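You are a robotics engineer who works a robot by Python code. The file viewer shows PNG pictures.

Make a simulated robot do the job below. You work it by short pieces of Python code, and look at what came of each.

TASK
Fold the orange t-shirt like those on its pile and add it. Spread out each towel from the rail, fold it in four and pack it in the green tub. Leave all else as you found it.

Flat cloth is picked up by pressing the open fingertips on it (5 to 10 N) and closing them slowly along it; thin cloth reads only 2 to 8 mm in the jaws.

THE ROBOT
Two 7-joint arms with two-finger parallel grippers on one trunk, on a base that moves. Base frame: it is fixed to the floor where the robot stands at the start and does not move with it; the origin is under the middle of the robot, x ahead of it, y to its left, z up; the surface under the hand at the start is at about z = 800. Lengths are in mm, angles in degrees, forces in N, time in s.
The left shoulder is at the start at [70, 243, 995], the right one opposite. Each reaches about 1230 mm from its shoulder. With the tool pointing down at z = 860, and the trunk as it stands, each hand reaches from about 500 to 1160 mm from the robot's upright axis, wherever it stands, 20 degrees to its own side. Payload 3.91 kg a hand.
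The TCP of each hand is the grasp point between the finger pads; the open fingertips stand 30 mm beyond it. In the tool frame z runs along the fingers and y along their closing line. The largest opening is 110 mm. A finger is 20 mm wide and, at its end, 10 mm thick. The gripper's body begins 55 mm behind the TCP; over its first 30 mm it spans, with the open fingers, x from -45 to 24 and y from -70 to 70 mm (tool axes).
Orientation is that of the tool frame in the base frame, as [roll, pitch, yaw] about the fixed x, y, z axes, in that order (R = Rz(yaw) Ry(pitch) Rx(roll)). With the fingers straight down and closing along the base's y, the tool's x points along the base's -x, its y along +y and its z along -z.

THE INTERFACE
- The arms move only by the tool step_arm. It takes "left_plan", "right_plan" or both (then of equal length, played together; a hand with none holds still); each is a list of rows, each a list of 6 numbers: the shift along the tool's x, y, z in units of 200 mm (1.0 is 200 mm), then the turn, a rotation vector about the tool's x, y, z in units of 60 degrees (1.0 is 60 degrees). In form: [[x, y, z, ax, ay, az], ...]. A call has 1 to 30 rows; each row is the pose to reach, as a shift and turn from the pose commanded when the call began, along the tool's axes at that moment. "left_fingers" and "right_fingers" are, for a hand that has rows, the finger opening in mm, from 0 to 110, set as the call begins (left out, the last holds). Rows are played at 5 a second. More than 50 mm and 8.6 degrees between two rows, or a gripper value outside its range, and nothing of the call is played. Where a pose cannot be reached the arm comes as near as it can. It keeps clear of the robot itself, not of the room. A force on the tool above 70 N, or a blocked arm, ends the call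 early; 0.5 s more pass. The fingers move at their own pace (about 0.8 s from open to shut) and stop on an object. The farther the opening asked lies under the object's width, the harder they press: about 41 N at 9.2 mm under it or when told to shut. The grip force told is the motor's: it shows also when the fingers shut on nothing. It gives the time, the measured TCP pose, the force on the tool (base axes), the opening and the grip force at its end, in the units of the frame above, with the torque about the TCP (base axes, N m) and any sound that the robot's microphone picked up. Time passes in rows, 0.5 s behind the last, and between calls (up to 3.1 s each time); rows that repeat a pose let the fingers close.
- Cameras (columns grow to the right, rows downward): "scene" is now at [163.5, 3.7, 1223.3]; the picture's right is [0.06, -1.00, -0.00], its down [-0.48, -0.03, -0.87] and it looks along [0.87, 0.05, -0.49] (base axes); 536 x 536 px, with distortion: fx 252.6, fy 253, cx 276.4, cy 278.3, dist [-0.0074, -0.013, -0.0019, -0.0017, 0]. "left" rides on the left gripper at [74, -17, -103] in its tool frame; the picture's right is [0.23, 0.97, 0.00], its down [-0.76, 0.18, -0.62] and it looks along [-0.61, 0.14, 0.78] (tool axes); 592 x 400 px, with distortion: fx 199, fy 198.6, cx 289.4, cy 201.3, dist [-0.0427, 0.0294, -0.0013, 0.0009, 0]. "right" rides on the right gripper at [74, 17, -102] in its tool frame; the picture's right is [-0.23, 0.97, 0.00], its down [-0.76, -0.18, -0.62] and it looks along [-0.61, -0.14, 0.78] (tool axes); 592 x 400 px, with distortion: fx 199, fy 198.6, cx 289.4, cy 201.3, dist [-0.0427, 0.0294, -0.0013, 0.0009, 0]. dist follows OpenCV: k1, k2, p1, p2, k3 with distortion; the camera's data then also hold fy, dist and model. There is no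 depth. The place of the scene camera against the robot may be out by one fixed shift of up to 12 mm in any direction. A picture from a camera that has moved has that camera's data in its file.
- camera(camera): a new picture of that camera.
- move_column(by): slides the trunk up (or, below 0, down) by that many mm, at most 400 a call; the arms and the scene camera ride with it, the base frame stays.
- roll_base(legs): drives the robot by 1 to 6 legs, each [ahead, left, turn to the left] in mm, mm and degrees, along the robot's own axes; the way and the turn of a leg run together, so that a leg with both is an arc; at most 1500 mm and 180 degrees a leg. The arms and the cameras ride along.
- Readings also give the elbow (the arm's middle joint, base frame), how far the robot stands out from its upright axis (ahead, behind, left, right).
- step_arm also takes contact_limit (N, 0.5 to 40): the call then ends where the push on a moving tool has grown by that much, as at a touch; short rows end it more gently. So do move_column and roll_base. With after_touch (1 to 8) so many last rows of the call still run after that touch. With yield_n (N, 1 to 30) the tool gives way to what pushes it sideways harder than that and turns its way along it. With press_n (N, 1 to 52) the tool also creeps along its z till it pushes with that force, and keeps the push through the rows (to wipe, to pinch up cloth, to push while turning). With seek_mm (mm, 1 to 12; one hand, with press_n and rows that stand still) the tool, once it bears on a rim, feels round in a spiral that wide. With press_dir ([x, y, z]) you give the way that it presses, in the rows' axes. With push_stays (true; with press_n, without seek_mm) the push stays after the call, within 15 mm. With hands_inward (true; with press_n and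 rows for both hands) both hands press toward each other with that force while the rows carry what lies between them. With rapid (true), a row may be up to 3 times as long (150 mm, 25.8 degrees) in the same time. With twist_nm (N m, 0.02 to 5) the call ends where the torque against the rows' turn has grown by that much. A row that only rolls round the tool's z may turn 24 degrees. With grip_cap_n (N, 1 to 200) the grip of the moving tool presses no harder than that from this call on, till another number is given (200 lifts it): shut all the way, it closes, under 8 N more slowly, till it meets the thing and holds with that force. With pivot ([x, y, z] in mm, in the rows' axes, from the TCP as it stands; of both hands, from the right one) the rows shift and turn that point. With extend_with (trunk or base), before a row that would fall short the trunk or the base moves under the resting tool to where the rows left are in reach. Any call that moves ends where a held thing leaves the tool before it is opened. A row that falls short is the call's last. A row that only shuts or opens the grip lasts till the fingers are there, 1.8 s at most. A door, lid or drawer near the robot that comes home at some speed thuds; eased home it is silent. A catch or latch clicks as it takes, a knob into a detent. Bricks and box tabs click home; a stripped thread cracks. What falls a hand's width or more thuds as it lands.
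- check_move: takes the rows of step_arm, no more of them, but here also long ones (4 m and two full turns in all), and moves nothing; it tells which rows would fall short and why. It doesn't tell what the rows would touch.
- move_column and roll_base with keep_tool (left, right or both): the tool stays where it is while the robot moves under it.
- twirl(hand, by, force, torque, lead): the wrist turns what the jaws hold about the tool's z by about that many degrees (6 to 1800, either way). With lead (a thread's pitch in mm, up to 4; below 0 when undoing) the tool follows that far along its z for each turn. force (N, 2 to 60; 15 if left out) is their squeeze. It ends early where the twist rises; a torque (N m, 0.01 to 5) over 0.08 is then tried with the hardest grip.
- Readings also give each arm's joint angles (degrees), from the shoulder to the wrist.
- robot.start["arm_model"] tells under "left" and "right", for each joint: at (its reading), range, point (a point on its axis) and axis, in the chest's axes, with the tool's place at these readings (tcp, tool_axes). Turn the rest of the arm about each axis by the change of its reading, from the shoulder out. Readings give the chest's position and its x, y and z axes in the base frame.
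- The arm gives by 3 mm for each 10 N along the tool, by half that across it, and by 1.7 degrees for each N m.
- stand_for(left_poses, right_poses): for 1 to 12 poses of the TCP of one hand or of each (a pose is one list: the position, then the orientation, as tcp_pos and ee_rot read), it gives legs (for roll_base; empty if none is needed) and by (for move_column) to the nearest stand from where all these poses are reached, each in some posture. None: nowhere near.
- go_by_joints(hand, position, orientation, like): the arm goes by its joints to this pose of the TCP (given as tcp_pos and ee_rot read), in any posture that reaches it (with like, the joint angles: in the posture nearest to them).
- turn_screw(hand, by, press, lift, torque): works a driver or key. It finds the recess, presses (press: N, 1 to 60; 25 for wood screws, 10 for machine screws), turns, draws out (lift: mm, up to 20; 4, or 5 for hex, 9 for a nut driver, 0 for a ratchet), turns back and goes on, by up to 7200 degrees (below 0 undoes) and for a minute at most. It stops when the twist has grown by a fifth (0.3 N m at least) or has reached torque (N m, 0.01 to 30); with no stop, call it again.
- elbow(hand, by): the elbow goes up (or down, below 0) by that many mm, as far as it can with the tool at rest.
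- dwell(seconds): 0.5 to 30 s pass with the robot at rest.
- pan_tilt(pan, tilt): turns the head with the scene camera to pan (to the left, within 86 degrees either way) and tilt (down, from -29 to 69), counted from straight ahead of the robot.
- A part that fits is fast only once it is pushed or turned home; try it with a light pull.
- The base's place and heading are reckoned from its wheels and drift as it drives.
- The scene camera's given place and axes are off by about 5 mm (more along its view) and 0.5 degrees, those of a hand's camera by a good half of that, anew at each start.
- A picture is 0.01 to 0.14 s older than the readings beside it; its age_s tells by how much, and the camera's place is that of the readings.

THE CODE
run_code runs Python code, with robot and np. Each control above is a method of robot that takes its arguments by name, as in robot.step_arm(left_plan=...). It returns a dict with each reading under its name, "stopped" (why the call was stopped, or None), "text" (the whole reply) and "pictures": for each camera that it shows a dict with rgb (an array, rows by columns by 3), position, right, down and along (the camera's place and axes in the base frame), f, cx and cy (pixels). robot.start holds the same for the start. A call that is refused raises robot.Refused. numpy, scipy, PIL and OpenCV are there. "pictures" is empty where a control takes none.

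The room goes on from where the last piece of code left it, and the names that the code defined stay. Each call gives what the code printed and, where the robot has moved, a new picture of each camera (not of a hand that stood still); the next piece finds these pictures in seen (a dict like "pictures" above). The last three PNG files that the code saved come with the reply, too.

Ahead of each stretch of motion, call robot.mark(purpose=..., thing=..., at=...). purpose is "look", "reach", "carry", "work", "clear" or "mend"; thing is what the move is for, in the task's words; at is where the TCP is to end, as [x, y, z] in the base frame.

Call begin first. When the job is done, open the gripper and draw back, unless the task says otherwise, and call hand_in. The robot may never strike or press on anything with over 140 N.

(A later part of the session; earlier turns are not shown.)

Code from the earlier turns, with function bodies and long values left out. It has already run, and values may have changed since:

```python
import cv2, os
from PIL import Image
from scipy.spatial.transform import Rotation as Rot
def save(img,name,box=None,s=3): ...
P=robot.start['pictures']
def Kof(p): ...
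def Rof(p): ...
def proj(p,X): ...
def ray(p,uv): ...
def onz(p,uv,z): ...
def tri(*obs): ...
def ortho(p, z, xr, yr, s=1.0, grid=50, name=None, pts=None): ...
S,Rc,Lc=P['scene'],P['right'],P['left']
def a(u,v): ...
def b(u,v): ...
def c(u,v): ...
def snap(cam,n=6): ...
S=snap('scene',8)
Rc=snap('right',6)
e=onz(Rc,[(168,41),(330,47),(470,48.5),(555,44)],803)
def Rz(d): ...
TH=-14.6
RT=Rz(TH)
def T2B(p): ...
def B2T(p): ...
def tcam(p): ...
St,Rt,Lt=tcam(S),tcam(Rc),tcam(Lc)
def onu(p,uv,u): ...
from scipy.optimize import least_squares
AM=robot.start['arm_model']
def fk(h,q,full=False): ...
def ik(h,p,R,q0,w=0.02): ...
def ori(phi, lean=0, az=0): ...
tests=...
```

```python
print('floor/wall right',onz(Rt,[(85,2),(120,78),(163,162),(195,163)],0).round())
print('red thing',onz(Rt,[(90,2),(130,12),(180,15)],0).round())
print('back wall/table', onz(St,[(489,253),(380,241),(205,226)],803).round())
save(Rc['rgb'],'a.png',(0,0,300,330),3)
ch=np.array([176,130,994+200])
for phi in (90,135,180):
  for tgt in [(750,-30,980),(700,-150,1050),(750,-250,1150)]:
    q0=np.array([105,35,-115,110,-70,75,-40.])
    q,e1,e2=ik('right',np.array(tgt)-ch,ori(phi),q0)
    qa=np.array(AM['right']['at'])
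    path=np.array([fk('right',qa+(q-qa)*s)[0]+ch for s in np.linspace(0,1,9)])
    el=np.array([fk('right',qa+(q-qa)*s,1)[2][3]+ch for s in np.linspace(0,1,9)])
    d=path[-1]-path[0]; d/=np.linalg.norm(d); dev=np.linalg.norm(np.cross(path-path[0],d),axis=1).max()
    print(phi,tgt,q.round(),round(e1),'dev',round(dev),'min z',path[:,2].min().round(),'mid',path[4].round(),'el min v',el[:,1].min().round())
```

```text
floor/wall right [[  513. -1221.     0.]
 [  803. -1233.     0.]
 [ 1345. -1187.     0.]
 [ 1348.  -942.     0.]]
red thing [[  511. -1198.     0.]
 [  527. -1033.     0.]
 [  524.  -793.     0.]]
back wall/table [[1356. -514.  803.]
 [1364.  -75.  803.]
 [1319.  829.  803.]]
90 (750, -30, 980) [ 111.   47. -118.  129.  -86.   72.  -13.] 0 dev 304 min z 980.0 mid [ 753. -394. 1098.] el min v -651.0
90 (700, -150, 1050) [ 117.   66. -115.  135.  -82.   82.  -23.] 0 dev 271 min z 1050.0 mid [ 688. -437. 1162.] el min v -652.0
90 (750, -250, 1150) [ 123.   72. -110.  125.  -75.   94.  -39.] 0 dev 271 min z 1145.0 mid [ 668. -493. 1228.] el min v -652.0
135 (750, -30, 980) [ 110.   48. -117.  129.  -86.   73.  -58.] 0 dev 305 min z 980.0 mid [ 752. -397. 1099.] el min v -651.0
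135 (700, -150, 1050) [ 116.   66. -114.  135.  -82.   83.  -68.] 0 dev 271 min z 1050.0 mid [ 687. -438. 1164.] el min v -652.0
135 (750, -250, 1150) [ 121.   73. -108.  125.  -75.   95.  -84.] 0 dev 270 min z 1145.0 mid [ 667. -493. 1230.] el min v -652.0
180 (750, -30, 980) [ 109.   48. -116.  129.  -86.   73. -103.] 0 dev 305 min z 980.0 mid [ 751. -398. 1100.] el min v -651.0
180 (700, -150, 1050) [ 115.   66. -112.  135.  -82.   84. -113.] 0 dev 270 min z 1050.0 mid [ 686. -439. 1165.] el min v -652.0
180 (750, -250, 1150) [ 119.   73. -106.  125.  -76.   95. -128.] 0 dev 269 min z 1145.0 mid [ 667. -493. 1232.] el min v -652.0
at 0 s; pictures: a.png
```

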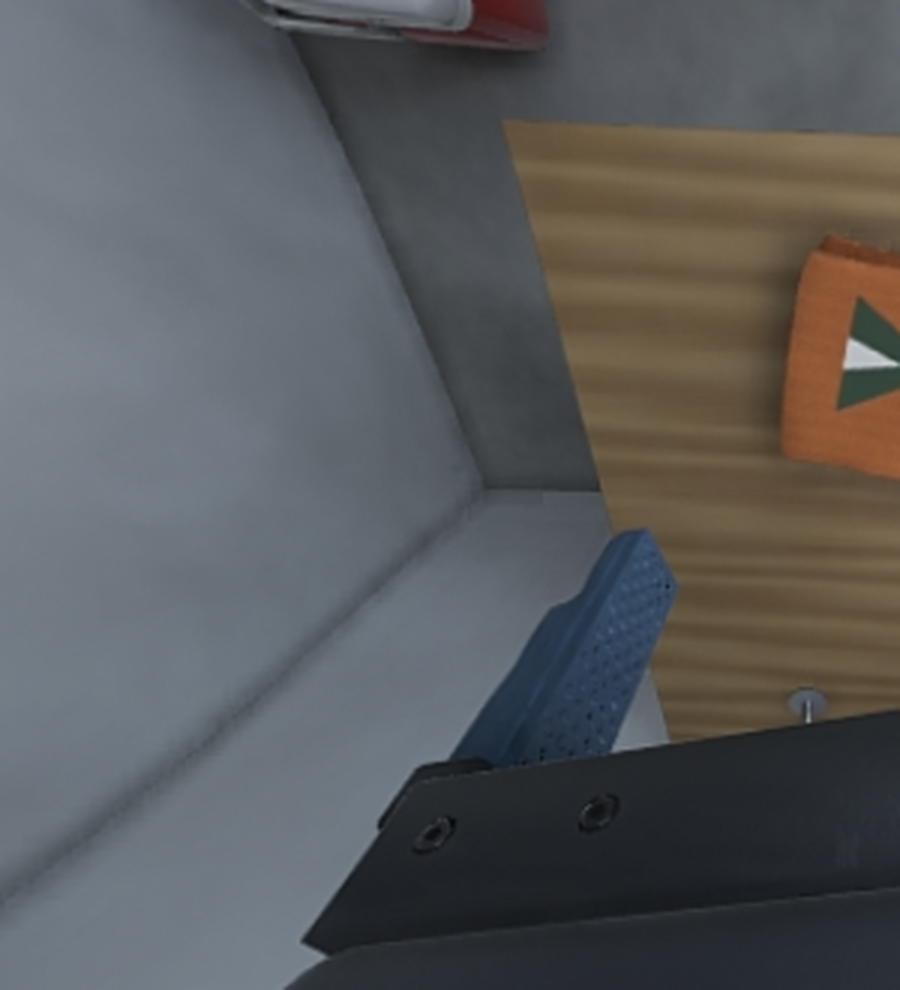

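```python
ST={}
def upd(r):
    global LAST
    LAST=r
    for k,v in r.items():
        if k not in('text','pictures'): ST[k]=v
    return r
upd(robot.start)
def pose(h):
    return B2T(ST[h+'_tcp_pos']), RT.T@Rot.from_euler('xyz',ST[h+'_ee_rot'],degrees=True).as_matrix()
def show(hs=('left','right')):
    print('t',ST['time_s'],'stopped:',ST.get('stopped'))
    for h in hs:
        p,R=pose(h); tip=p+30*R[:,2]
        print(h,'tip',tip.round(1),'z',R[:,2].round(2),'x',R[:,0].round(2),'F',B2T(ST[h+'_wrist_force']).round(1),'w',ST[h+'_gripper_width'],'g',ST[h+'_grip_force'],'q',np.round(ST[h+'_joint angles']).astype(int).tolist(),'el',B2T(ST[h+'_elbow']).round())
def mark(purpose,thing,at): robot.mark(purpose=purpose,thing=thing,at=[round(float(x),1) for x in T2B(at)])
mark('reach','orange t-shirt',(660,290,835))
d=Rz(7.3)@T2B((170,130,0))*1.003
r=upd(robot.roll_base(legs=[[float(d[0]),float(d[1]),-14.5]])); print(r['text'])
r=upd(robot.move_column(by=200))
r=upd(robot.pan_tilt(pan=0,tilt=46)); print(r['text']); show()
print(B2T([*ST['robot x, y, heading'][:2],0]))
```

```text
time_s: 2.3
left_tcp_pos: [833.0, -26.0, 1252.3]
left_ee_rot: [179.9, 0.0, 165.1]
left_wrist_force: [-0.2, 0.2, 0.1]
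left_ft_torque: [-0.02, -0.01, 0.0]
left_gripper_width: 110.0
left_grip_force: 0.0
left_joint angles: [139.2, 31.3, -103.6, 97.9, -47.7, 97.8, -115.6]
left_elbow: [707.0, 456.0, 1353.0]
right_tcp_pos: [693.3, -473.2, 1254.0]
right_ee_rot: [179.9, -0.1, 165.0]
right_wrist_force: [0.0, -0.4, -0.4]
right_ft_torque: [0.06, 0.0, 0.0]
right_gripper_width: 110.0
right_grip_force: 0.1
right_joint angles: [-11.8, 130.7, 36.0, 100.5, -47.0, 98.3, -148.5]
right_elbow: [208.0, -581.0, 1350.0]
trunk travel left (down, up): [-440.0, 500.0]
robot x, y, heading: [199.8, 79.7, -15.1]
stands out: [690.0, 270.0, 580.0, 740.0]
chest position: [208.4, 76.9, 994.3]
chest axes: [[0.9664, -0.2571, -0.0064], [0.2571, 0.9664, 0.0022], [0.0057, -0.0038, 1.0]]
head pan, tilt: [3.2, 28.6]
time_s: 6.5
left_tcp_pos: [834.4, -25.8, 1451.1]
left_ee_rot: [179.9, -0.1, 165.1]
left_wrist_force: [0.1, -0.3, 0.1]
left_ft_torque: [0.05, 0.02, 0.0]
left_gripper_width: 110.0
left_grip_force: 0.1
left_joint angles: [139.2, 31.4, -103.7, 98.0, -47.6, 97.7, -115.6]
left_elbow: [706.0, 457.0, 1553.0]
right_tcp_pos: [695.3, -473.1, 1452.9]
right_ee_rot: [179.9, -0.2, 165.0]
right_wrist_force: [0.0, 0.0, 0.1]
right_ft_torque: [0.0, -0.01, -0.01]
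right_gripper_width: 110.0
right_grip_force: 0.1
right_joint angles: [-11.8, 130.7, 35.9, 100.6, -46.9, 98.3, -148.5]
right_elbow: [208.0, -581.0, 1550.0]
trunk travel left (down, up): [-640.0, 300.0]
robot x, y, heading: [199.6, 79.6, -15.1]
stands out: [700.0, 270.0, 580.0, 740.0]
chest position: [210.4, 76.2, 1194.2]
chest axes: [[0.9664, -0.2569, -0.0074], [0.2569, 0.9664, 0.0019], [0.0066, -0.0037, 1.0]]
head pan, tilt: [0.0, 46.0]
t 6.5 stopped: None
left tip [ 813.9  185.4 1421.1] z [-0.  0. -1.] x [-1.    0.01  0.  ] F [ 0.2 -0.3  0.1] w 110.0 g 0.1 q [139, 31, -104, 98, -48, 98, -116] el [ 568.  620. 1553.]
right tip [ 792.  -282.5 1422.9] z [-0.  0. -1.] x [-1.    0.01  0.  ] F [0.  0.  0.1] w 110.0 g 0.1 q [-12, 131, 36, 101, -47, 98, -148] el [ 348. -510. 1550.]
[173.09002951 127.34269388   0.        ]
at 7 s; pictures: scene, right, left
```

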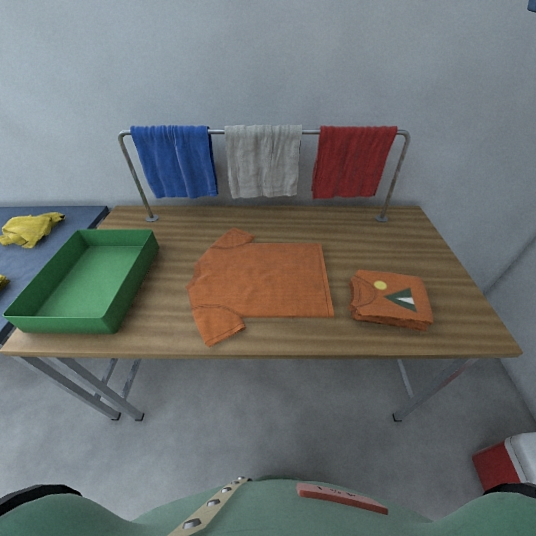

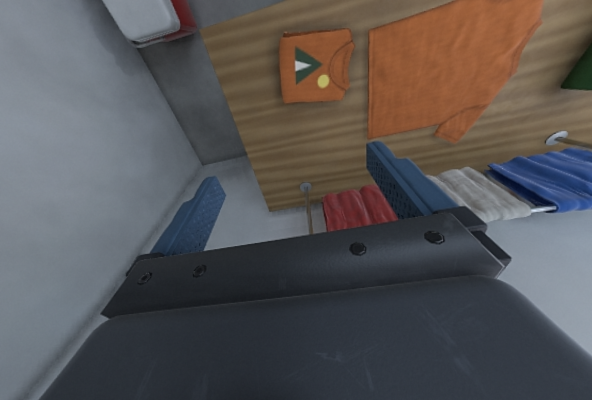

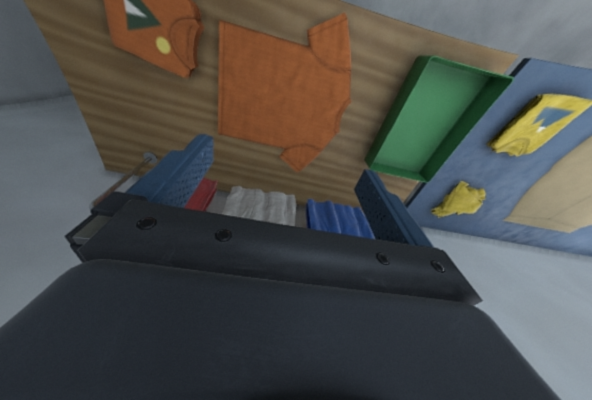

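```python
S1,R1,L1=tcam(snap('scene',8)),tcam(snap('right',6)),tcam(snap('left',6))
print(S1['position'],S1['along'])
ortho(S1,804,(600,1200),(-350,480),1.5,50,'a.png');ortho(R1,804,(600,1200),(-350,480),1.5,50,'b.png');ortho(L1,804,(600,1200),(-350,480),1.5,50,'c.png');
```

```text
[ 327.19719217  125.63318604 1393.4       ] [ 0.68963268 -0.00223697 -0.7242    ]
at 7 s; pictures: a.png, b.png, c.png
```

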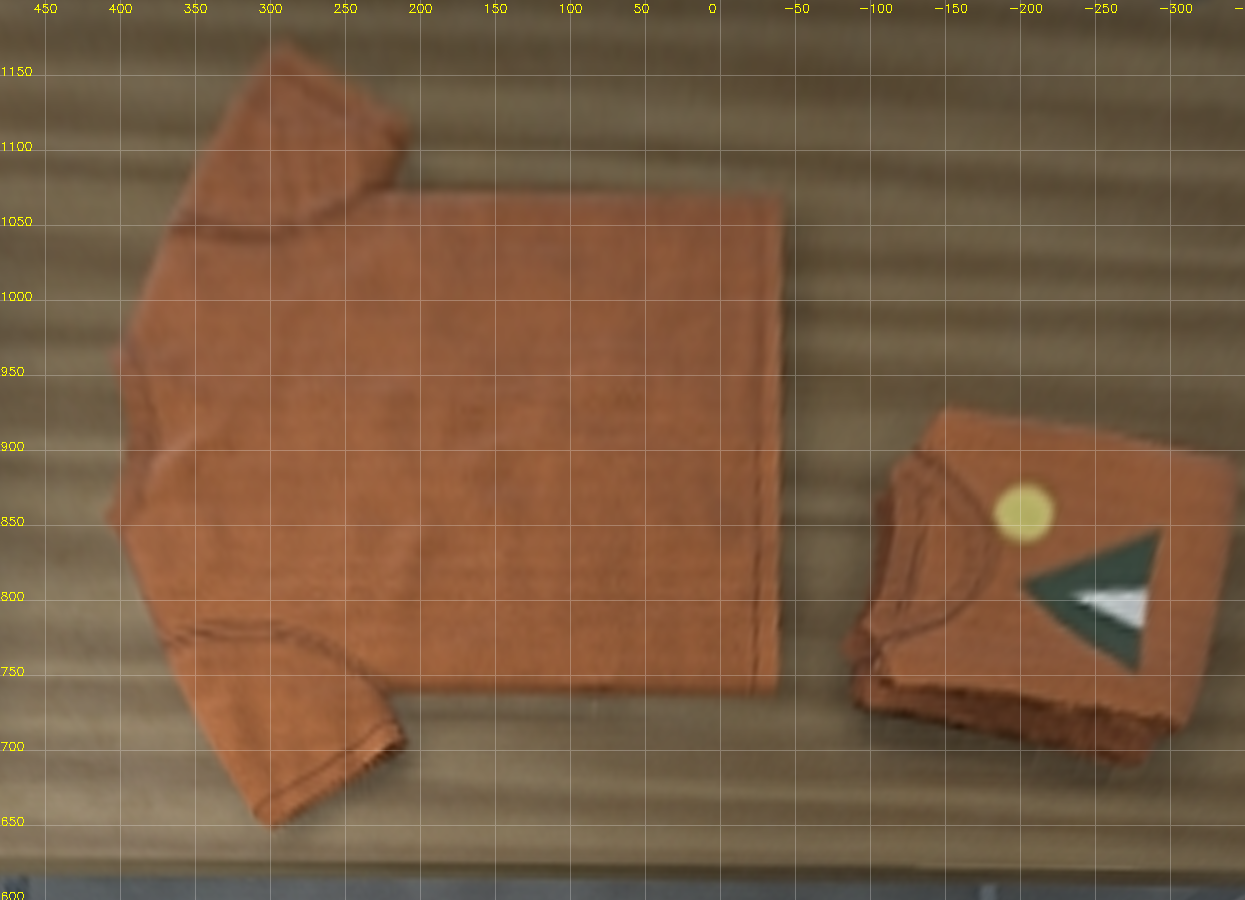

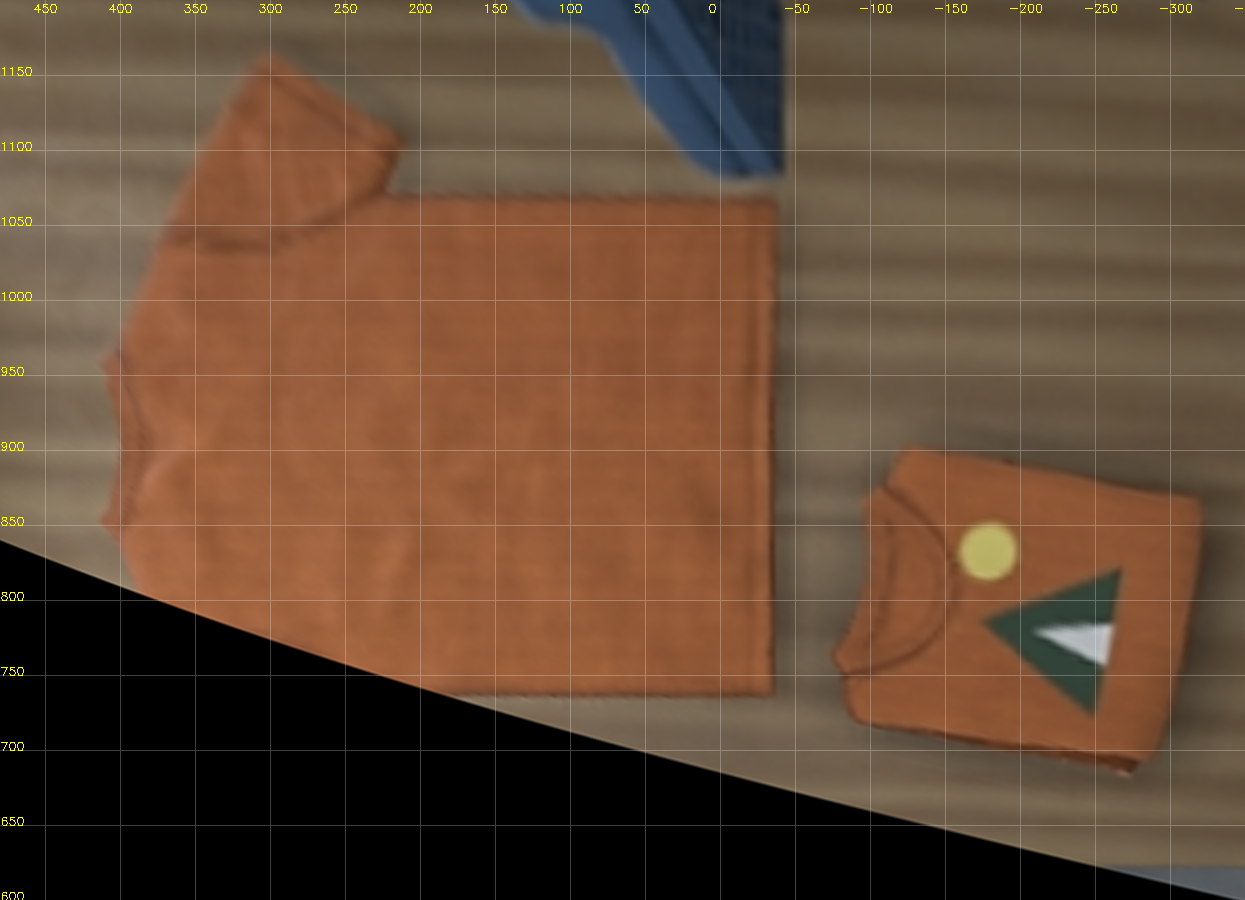

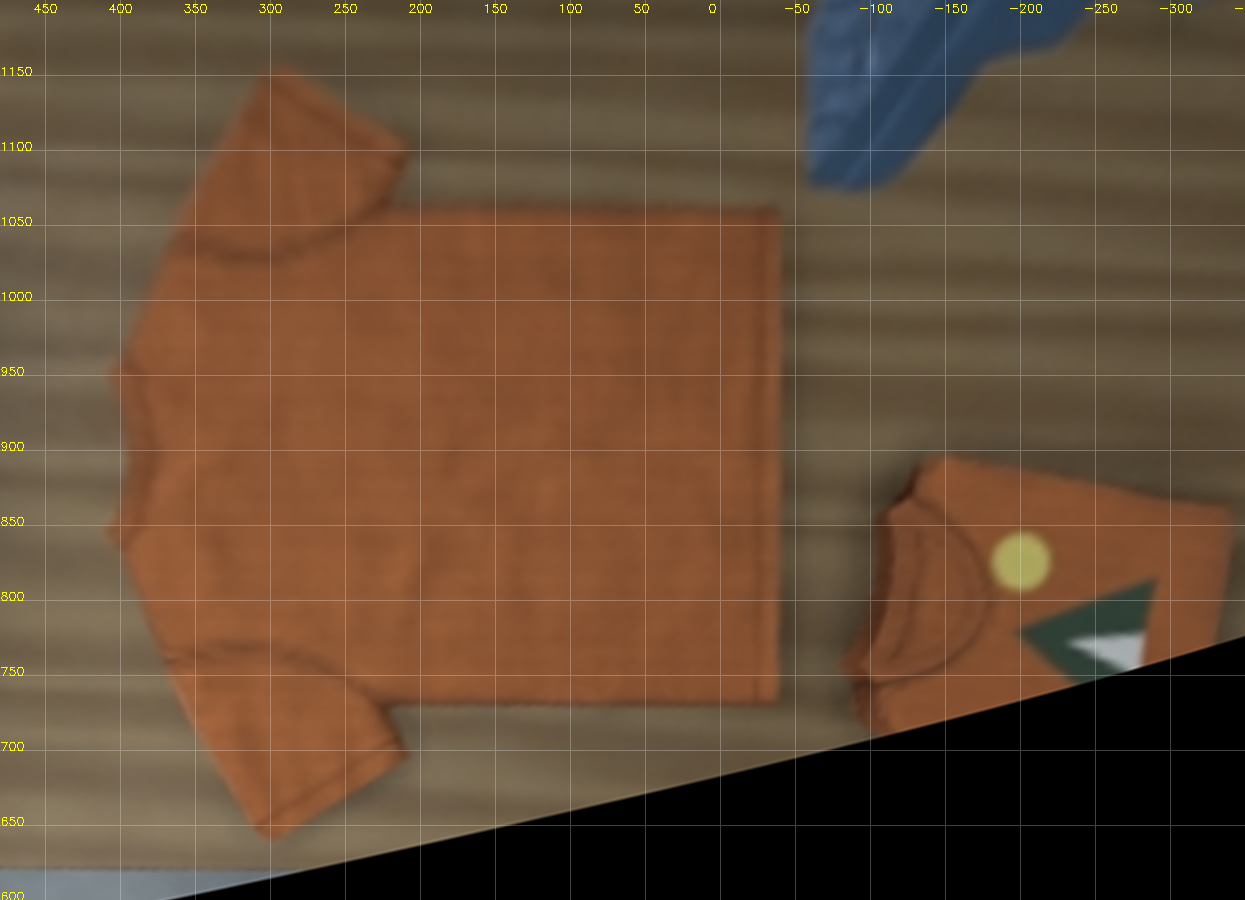

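```python
from scipy.spatial.transform import Slerp, RotationSpline
from scipy.interpolate import PchipInterpolator, CubicSpline
CMD={}
def sync(hs=('left','right')):
    for h in hs: CMD[h]=pose(h)
sync()
def tipof(h):
    p,R=CMD[h]; return p+30*R[:,2],R
def chest():
    return B2T(ST['chest position']), RT.T@np.array(ST['chest axes']).T
def ikT(h,tip,R,q0=None):
    c,A=chest(); q0=np.array(ST[h+'_joint angles'] if q0 is None else q0,float)
    return ik(h,A.T@(np.array(tip)-30*R[:,2]-c),A.T@R,q0)
def rows_of(h,seq):
    p0,R0=CMD[h]; out=[]
    for tip,R in seq:
        p=np.array(tip)-30*R[:,2]
        out.append([float(x) for x in np.r_[R0.T@(p-p0)/200,Rot.from_matrix(R0.T@R).as_rotvec(degrees=True)/60]])
    return out
def curve(h,wps):
    W=[tipof(h)]+[(np.array(p,float),R) for p,R in wps]
    return W
def plan(L=None,R=None,v=40,w=7.5,ease=True,n=None):
    # waypoints (tip,R) for each hand (same count); returns the rows' poses, played together
    Ws={h:curve(h,x) for h,x in(('left',L),('right',R)) if x}
    m=len(next(iter(Ws.values()))); vv=np.broadcast_to(v,(m-1,))
    seg=[max(max(np.linalg.norm(W[i+1][0]-W[i][0])/vv[i],np.degrees(Rot.from_matrix(W[i][1].T@W[i+1][1]).magnitude())/w,.05) for W in Ws.values()) for i in range(m-1)]
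    t=np.r_[0,np.cumsum(seg)]
    F={h:(PchipInterpolator(t,np.array([x[0] for x in W])),Slerp(t,Rot.from_matrix(np.array([x[1] for x in W])))) for h,W in Ws.items()}
    N=n or int(np.ceil(t[-1]+(1.5 if ease else 0)))
    while True:
        wt=np.ones(N)
        if ease and N>=4: wt[0]=.55; wt[-1]=.35; wt[-2]=.75
        ts=np.minimum(np.cumsum(wt)/wt.sum()*t[-1],t[-1])
        out={h:[(f(s),g(s).as_matrix()) for s in ts] for h,(f,g) in F.items()}
        ok=True
        for h,seq in out.items():
            sq=[tipof(h)]+seq
            for (p,A),(q,B) in zip(sq,sq[1:]):
                if np.linalg.norm((q-30*B[:,2])-(p-30*A[:,2]))>49 or np.degrees(Rot.from_matrix(A.T@B).magnitude())>8.4: ok=False
        if ok: return out
        N+=1
def chk(pl):
    kw={h+'_plan':rows_of(h,s[:30] if len(s)<=30 else [s[int(round(i))] for i in np.linspace(0,len(s)-1,30)]) for h,s in pl.items()}
    r=robot.check_move(**kw); print('rows',len(next(iter(pl.values()))),r['text'][:900]); return r
def play(pl,lf=None,rf=None,**kw):
    N=len(next(iter(pl.values())))
    for i in range(0,N,30):
        a_={h+'_plan':rows_of(h,s[i:i+30]) for h,s in pl.items()}
        if i==0:
            if lf is not None: a_['left_fingers']=lf
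            if rf is not None: a_['right_fingers']=rf
        r=upd(robot.step_arm(**a_,**kw))
        for h,s in pl.items():
            tip,R=s[i:i+30][-1]; p=tip-30*R[:,2]; pm,Rm=pose(h)
            if r['stopped'] or 'press_n' in kw or np.linalg.norm(pm-p)>5: 
                if np.linalg.norm(pm-p)>5: print('  off',h,(pm-p).round(1))
                CMD[h]=(pm,R if np.degrees(Rot.from_matrix(R.T@Rm).magnitude())<1.5 else Rm)
            else: CMD[h]=(p,R)
        first=r['text'].split('time_s')[0].strip()
        if first: print('>>',first)
        if r['stopped']: print('STOPPED',r['stopped']); break
    return r
def eul(R): return [float(x) for x in Rot.from_matrix(RT@R).as_euler('xyz',degrees=True)]
def gbj(h,tip,R,like):
    r=upd(robot.go_by_joints(hand=h,position=[float(x) for x in T2B(np.array(tip)-30*R[:,2])],orientation=eul(R),like=[float(x) for x in like])); sync([h]); return r
mark('reach','orange t-shirt',(751,-22,835))
for tip in [(745,-40,930),(740,-150,1020),(720,-280,1100),(680,-380,1150)]:
    q,e1,e2=ikT('right',tip,ori(90),[105,35,-115,110,-70,75,-40.])
    try:
        r=gbj('right',tip,ori(90),q); print(tip,q.round()); print(r['text'][:200]); break
    except robot.Refused as e: print('refused',tip,e)
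show()
```

```text
(745, -40, 930) [ 110.   48. -118.  130.  -89.   72.  -12.]
time_s: 15.6
left_tcp_pos: [834.9, -26.0, 1451.3]
left_ee_rot: [179.9, -0.1, 165.1]
left_wrist_force: [0.2, -0.1, 0.1]
left_ft_torque: [0.01, 0.04, 0.0]
left_gripper_width: 110.0
left_grip_force: 0.1

t 15.6 stopped: None
left tip [ 814.4  185.3 1421.3] z [-0.  0. -1.] x [-1.    0.01  0.  ] F [ 0.2 -0.   0.1] w 110.0 g 0.1 q [139, 31, -104, 98, -48, 98, -115] el [ 568.  620. 1553.]
right tip [745.1 -39.8 929.9] z [-0.    0.01 -1.  ] x [0.   1.   0.01] F [-0.1 -0.1 -0.3] w 110.0 g 0.0 q [107, 50, -114, 131, -89, 74, -11] el [ 608. -504. 1290.]
at 16 s; pictures: scene, right
```

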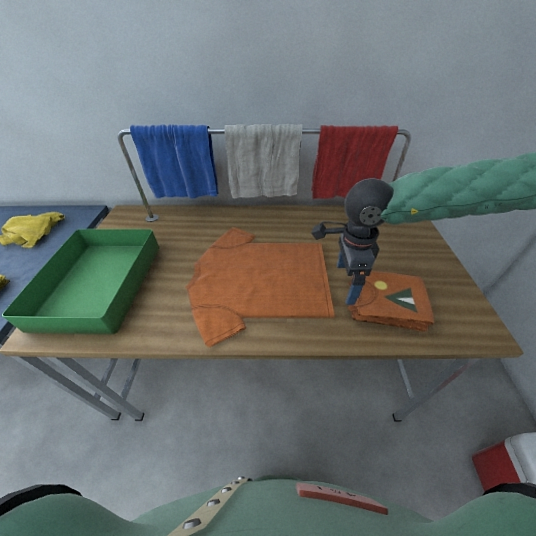

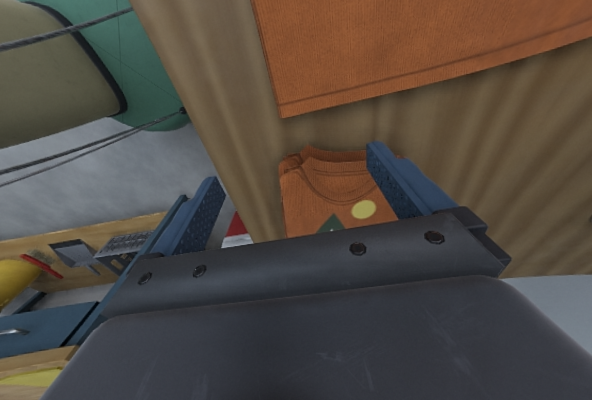

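```python
R2=tcam(snap('right',3))
for z in (800,804,808): print(z,onz(R2,[(281,118),(252,0),(590,40)],z).round(1).tolist())
print(tri((R2,(281,118)),(S1,proj(S1,(737,-38,804))[0]),(L1,proj(L1,(732,-39,804))[0]),(R1,proj(R1,(736,-36,804))[0])))
pl=plan(L=[((720,260,1050),ori(250)),((673,292,835),ori(270))],R=[((749,-28,890),ori(90)),((753,-22,835),ori(90))],v=45)
chk(pl)
mark('reach','orange t-shirt',(673,292,835))
play(pl,lf=32,rf=32); show()
```

```text
800 [[734.2, -34.5, 800.0], [734.3, 74.7, 800.0], [1044.8, -39.4, 800.0]]
804 [[734.6, -33.5, 804.0], [734.7, 74.0, 804.0], [1040.5, -38.3, 804.0]]
808 [[735.0, -32.5, 808.0], [735.1, 73.4, 808.0], [1036.2, -37.2, 808.0]]
(array([734.4, -36.2, 806.8]), [3.4, 1.1, 3.0, 1.7])
rows 16 every row is in reach
t 20.0 stopped: None
left tip [673.4 292.9 836.1] z [ 0.  0. -1.] x [ 0. -1. -0.] F [ 0.2 -0.3  0.3] w 31.7 g 0.1 q [105, 47, -126, 138, -103, 66, 1] el [ 632.  744. 1273.]
right tip [753.3 -22.2 835.1] z [ 0. -0. -1.] x [0. 1. 0.] F [-0.1  0.4 -0.4] w 32.3 g 0.1 q [100, 45, -119, 128, -99, 69, -8] el [ 645. -476. 1248.]
at 20 s; pictures: scene, right, left
```

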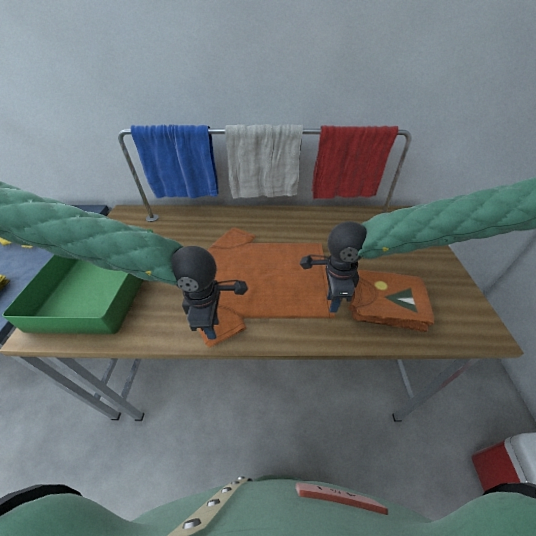

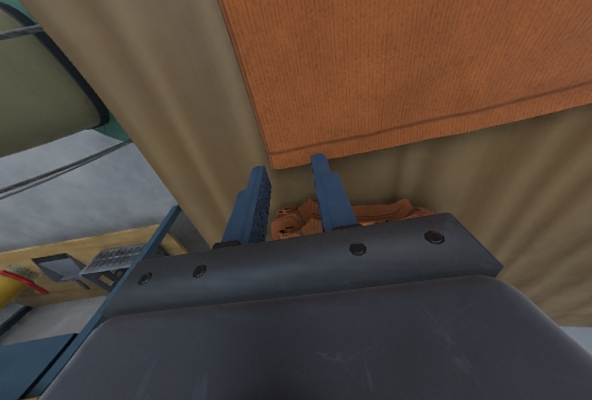

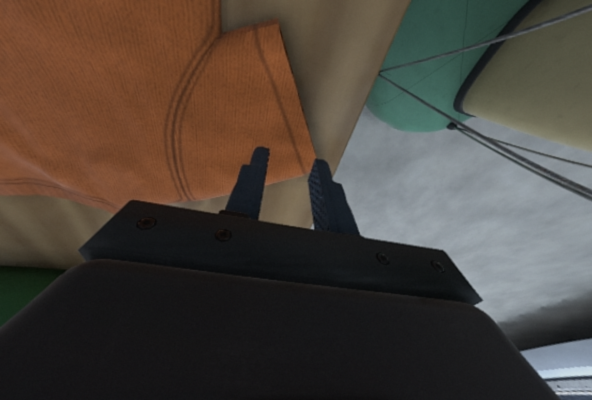

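```python
def fingers_on(im,xr,yr,s,c,phi,w):
    R=ori(phi)
    for sg in(1,-1):
        pts=[np.array([c[0],c[1],0])+R[:,0]*a_+R[:,1]*sg*(w/2+b_) for a_,b_ in((-10,0),(10,0),(10,10),(-10,10))]
        cv2.polylines(im,[np.array([[(yr[1]-q[1])*s,(xr[1]-q[0])*s] for q in pts]).astype(np.int32)],True,(0,255,255),1)
def view(p,z,c,half=100,s=3,grips=(),grid=20):
    xr=(c[0]-half,c[0]+half); yr=(c[1]-half,c[1]+half)
    im=ortho(p,z,xr,yr,s,grid)
    for g in grips: fingers_on(im,xr,yr,s,*g)
    return im
def side(ims,name): Image.fromarray(np.concatenate(ims,1)).save(name)
L3,R3=tcam(seen['left']),tcam(seen['right'])
print(tri((R2,(281,118)),(R3,(272,169.5))), onz(R3,[(272,169.5)],804), onz(L3,[(313,174),(279,22)],804))
side([view(L3,804,(690,280),100,3.4,[((673,292),270,32)]),view(R3,804,(760,0),100,3.4,[((753,-22),90,32)])],'a.png')
```

```text
(array([734.6, -32.1, 808.8]), [0.5, 0.5]) [[733.16649342 -34.40847756 804.        ]] [[647.05778853 307.51252565 804.        ]
 [699.89913396 208.45912943 804.        ]]
at 20 s; pictures: a.png
```

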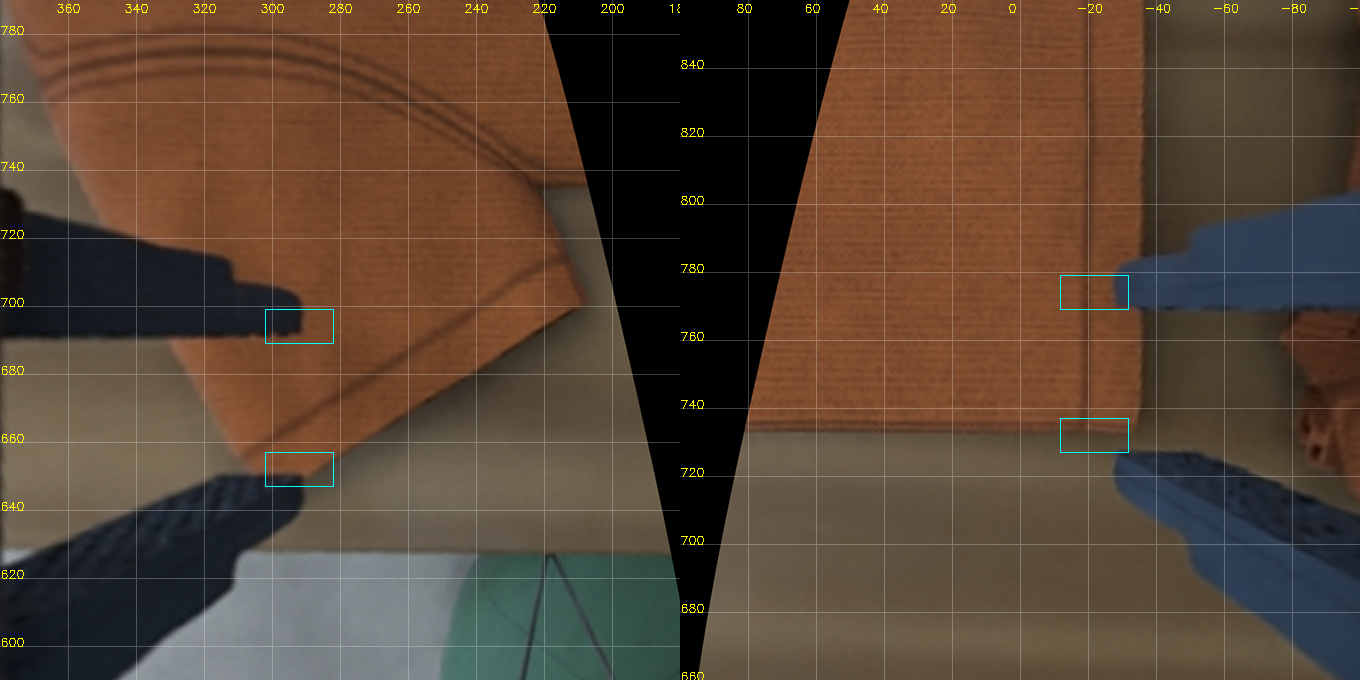

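```python
def still(hs,n): return {h:[tipof(h)]*n for h in hs}
pl=plan(L=[((675,293,813),ori(270))],R=[((756,-19,813),ori(90))],v=12,ease=False)
play(pl)
r=play(still(('left','right'),6),press_n=7); show(); print(r['text'])
```

```text
off left [  0.2   0.8 -10.3]
  off right [  0.1  -0.1 -11.6]
t 22.4 stopped: None
left tip [675.4 293.8 802.7] z [ 0.  0. -1.] x [ 0. -1. -0.] F [ 0.9 -0.1  5.2] w 31.6 g 0.0 q [100, 47, -126, 136, -107, 66, 1] el [ 637.  745. 1241.]
right tip [756.3 -19.2 801.4] z [ 0.01 -0.   -1.  ] x [ 0.  1. -0.] F [ 0.7 -0.3  5.5] w 32.2 g 0.0 q [97, 44, -120, 126, -102, 67, -7] el [ 653. -468. 1227.]
time_s: 22.4
left_tcp_pos: [727.5, 114.1, 832.7]
left_ee_rot: [-179.8, 0.1, -104.6]
left_wrist_force: [0.9, -0.3, 5.2]
left_mean force: [0.23, 0.09, 0.57]
left_ft_torque: [0.0, 0.08, 0.0]
left_gripper_width: 31.6
left_grip_force: 0.0
left_joint angles: [99.9, 47.1, -125.5, 136.2, -107.1, 65.9, 1.1]
left_elbow: [804.0, 560.0, 1241.0]
right_tcp_pos: [726.9, -209.1, 831.4]
right_ee_rot: [179.6, 0.1, 75.4]
right_wrist_force: [0.6, -0.5, 5.5]
right_mean force: [0.08, -0.25, 1.17]
right_ft_torque: [-0.11, -0.04, -0.01]
right_gripper_width: 32.2
right_grip_force: 0.0
right_joint angles: [97.0, 44.0, -119.6, 126.2, -101.9, 67.2, -6.8]
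right_elbow: [514.0, -618.0, 1227.0]
left joints allow a turn about the tool's z of: [170.0, -180.0]
right joints allow a turn about the tool's z of: [180.0, -160.0]
trunk travel left (down, up): [-640.0, 300.0]
robot x, y, heading: [199.6, 79.6, -15.1]
stands out: [640.0, 270.0, 710.0, 690.0]
chest position: [211.9, 78.3, 1194.5]
chest axes: [[0.9664, -0.257, -0.0081], [0.257, 0.9664, -0.0001], [0.0078, -0.0019, 1.0]]
head pan, tilt: [0.0, 46.0]
at 22 s; pictures: scene, right, left
```

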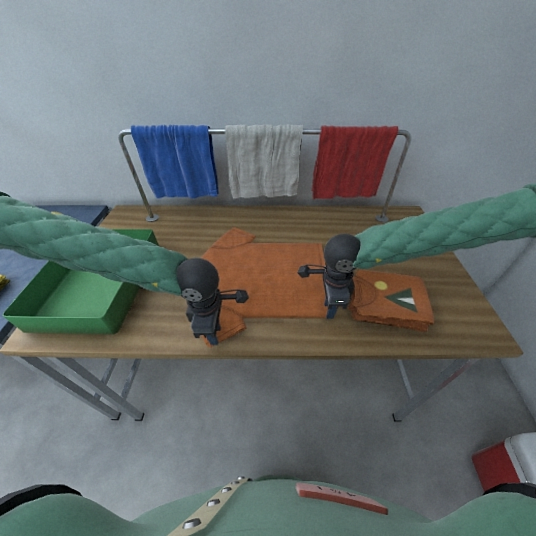

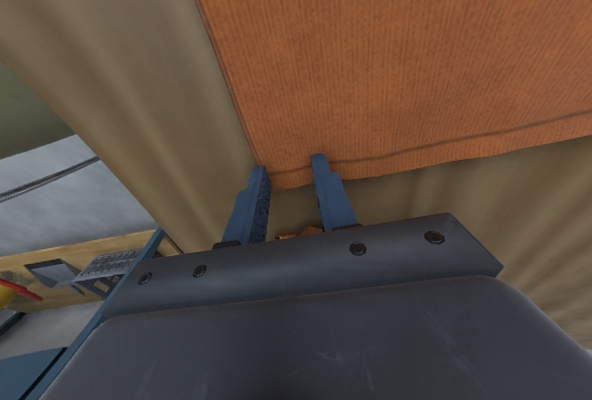

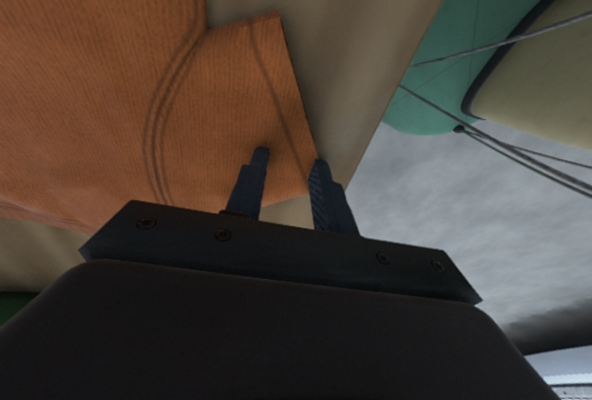

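```python
def shiftrows(dd,fr):
    out={}
    for h,d in dd.items():
        p,R=tipof(h); out[h]=[(p+np.array(d,float)*f,R) for f in fr]
    return out
mark('work','orange t-shirt',(687,293,832))
r=play(shiftrows({'left':(12,0,0),'right':(12,0,0)},[.3,.55,.8,1,1,1]),lf=0,rf=0,press_n=7,grip_cap_n=30); show()
def zoom(names=('left','right'),name='a.png',box=(200,80,400,240),s=3.5):
    ims=[np.array(Image.fromarray(robot.camera(camera=c)['pictures'][c]['rgb']).crop(box).resize((int((box[2]-box[0])*s),int((box[3]-box[1])*s)),Image.LANCZOS)) for c in names]
    side(ims,name)
zoom()
```

```text
t 24.4 stopped: None
left tip [687.5 294.3 802.7] z [ 0. -0. -1.] x [-0. -1.  0.] F [-0.9  0.2  6.6] w 3.0 g 25.0 q [100, 47, -125, 135, -106, 66, -1] el [ 637.  746. 1241.]
right tip [768.5 -19.  801.5] z [ 0. -0. -1.] x [-0.  1. -0.] F [-1.  -0.7  6.5] w 4.0 g 26.4 q [97, 44, -119, 124, -101, 67, -9] el [ 656. -466. 1226.]
at 24 s; pictures: scene, right, left, a.png
```

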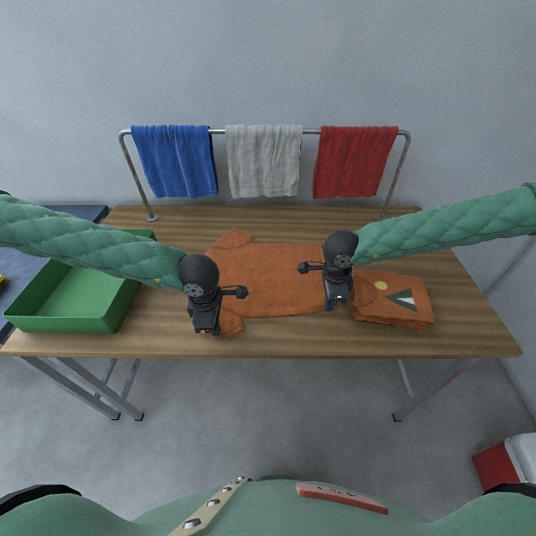

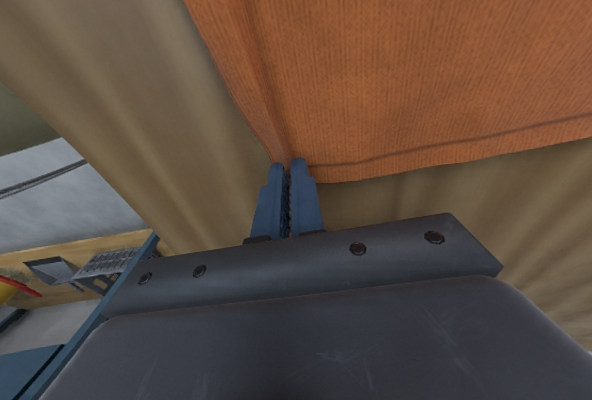

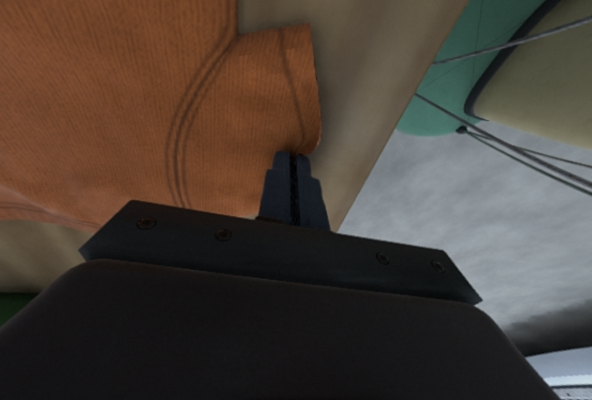

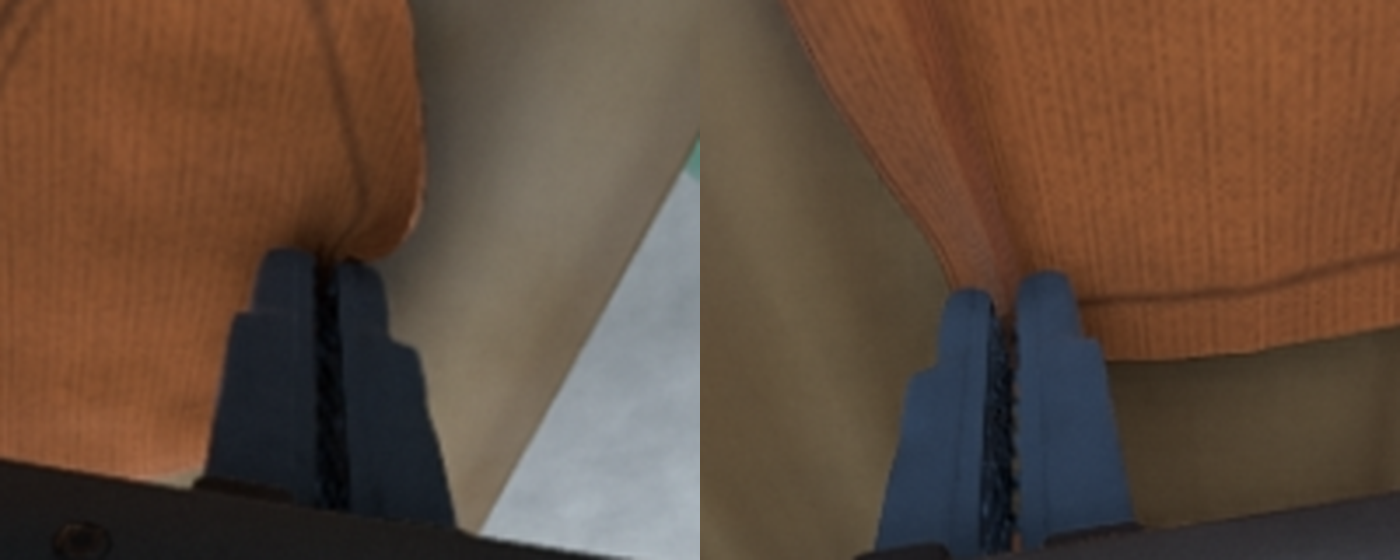

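```python
def arcpts(uf,d,v0,v1,phi,ths,sg=1,k=.9,zend=16,lean=35,z0=803,short=0):
    out=[]
    for th in ths:
        f=th/180; t=np.radians(th)
        u=uf-sg*(d-short*f)*np.cos(t); z=z0+k*d*np.sin(t)+zend*f*f
        ln=lean*np.clip((th-30)/150,0,1)
        out.append(((u,v0+(v1-v0)*min(1,f*2),z),ori(phi,ln,180 if sg>0 else 0)))
    return out
ths=[15,35,55,75,95]
mark('work','orange t-shirt',(945,296,845))
pl=plan(L=arcpts(810,121,294,297,270,ths),R=arcpts(810,41,-19,-22,90,ths,k=1.0),v=22)
play(pl); show()
S=snap('scene',3); save(S['rgb'],'a.png',(150,190,400,370),5)
```

```text
t 27.1 stopped: None
left tip [821.  296.8 913.6] z [-0.26  0.   -0.97] x [ 0. -1. -0.] F [0.1 0.3 0.1] w 2.8 g 24.4 q [106, 44, -117, 114, -72, 77, -26] el [ 651.  719. 1292.]
right tip [812.8 -22.4 846.4] z [-0.26 -0.01 -0.97] x [-0.    1.   -0.01] F [ 0.1  0.  -0.3] w 3.9 g 26.2 q [98, 42, -115, 113, -78, 75, -24] el [ 668. -449. 1242.]
at 27 s; pictures: scene, right, left, a.png
```

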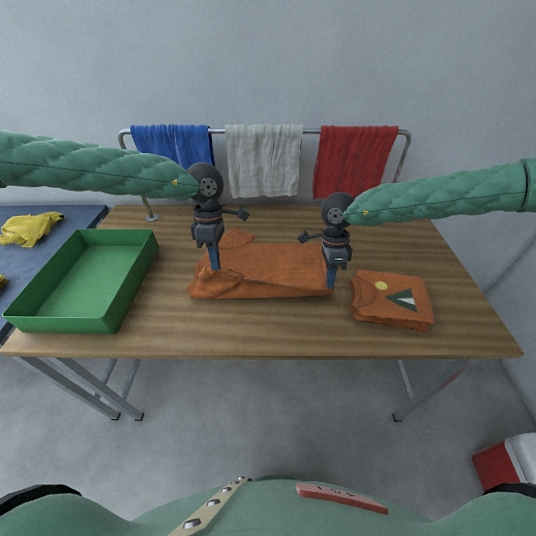

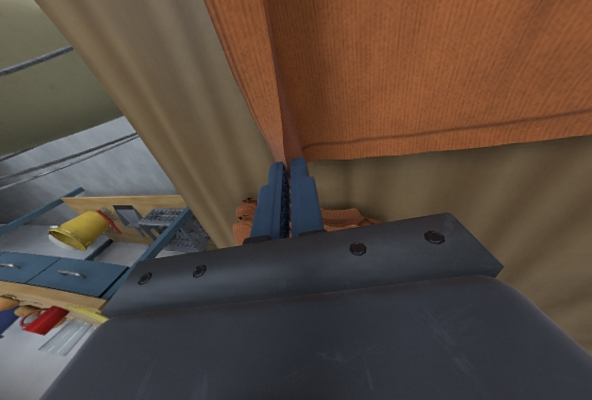

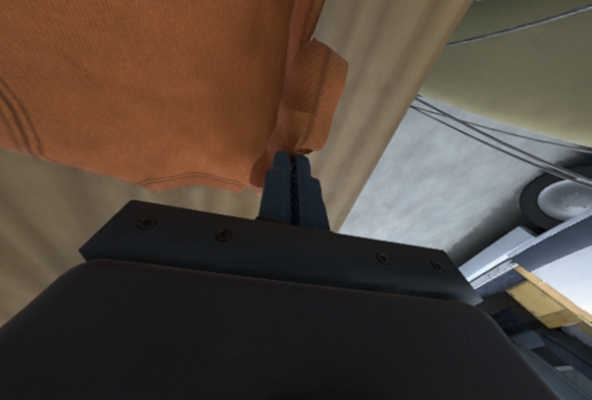

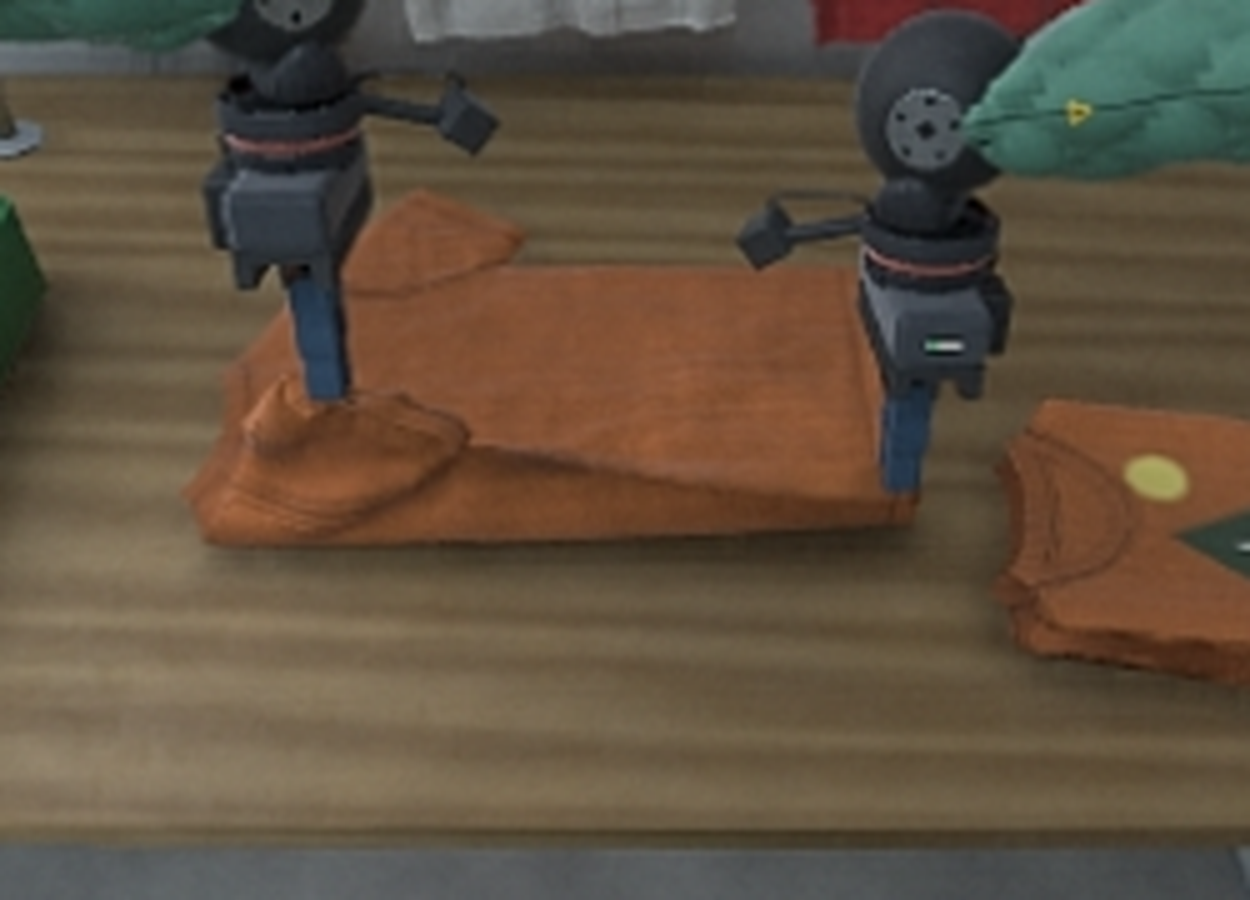

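```python
ths=[115,135,155,170,180]
pl=plan(L=arcpts(810,121,294,297,270,ths,zend=22,lean=42,short=4),R=arcpts(810,41,-19,-22,90,ths,k=1.0,zend=22,lean=42,short=2),v=22)
chk(pl)
play(pl); show()
def look(z=808,xr=(620,1200),yr=(-350,480),s=1.6,name='b.png',crop=(150,190,400,370),n=5):
    global S
    S=tcam(snap('scene',n)); 
    if crop: save(S['rgb'],'a.png',crop,1250/(crop[2]-crop[0]))
    ortho(S,z,xr,yr,s,50,name)
look()
```

```text
rows 9 every row is in reach
t 29.6 stopped: None
left tip [927.  296.1 823.3] z [-0.67 -0.   -0.74] x [ 0. -1.  0.] F [ 0.  -0.1  0.3] w 2.6 g 24.2 q [93, 30, -117, 80, -53, 94, -47] el [ 732.  612. 1204.]
right tip [848.5 -22.3 822.4] z [-0.67 -0.   -0.74] x [-0.  1. -0.] F [ 0.   0.3 -0.6] w 3.9 g 25.8 q [91, 34, -114, 93, -56, 92, -38] el [ 710. -392. 1191.]
at 30 s; pictures: scene, right, left, a.png, b.png
```

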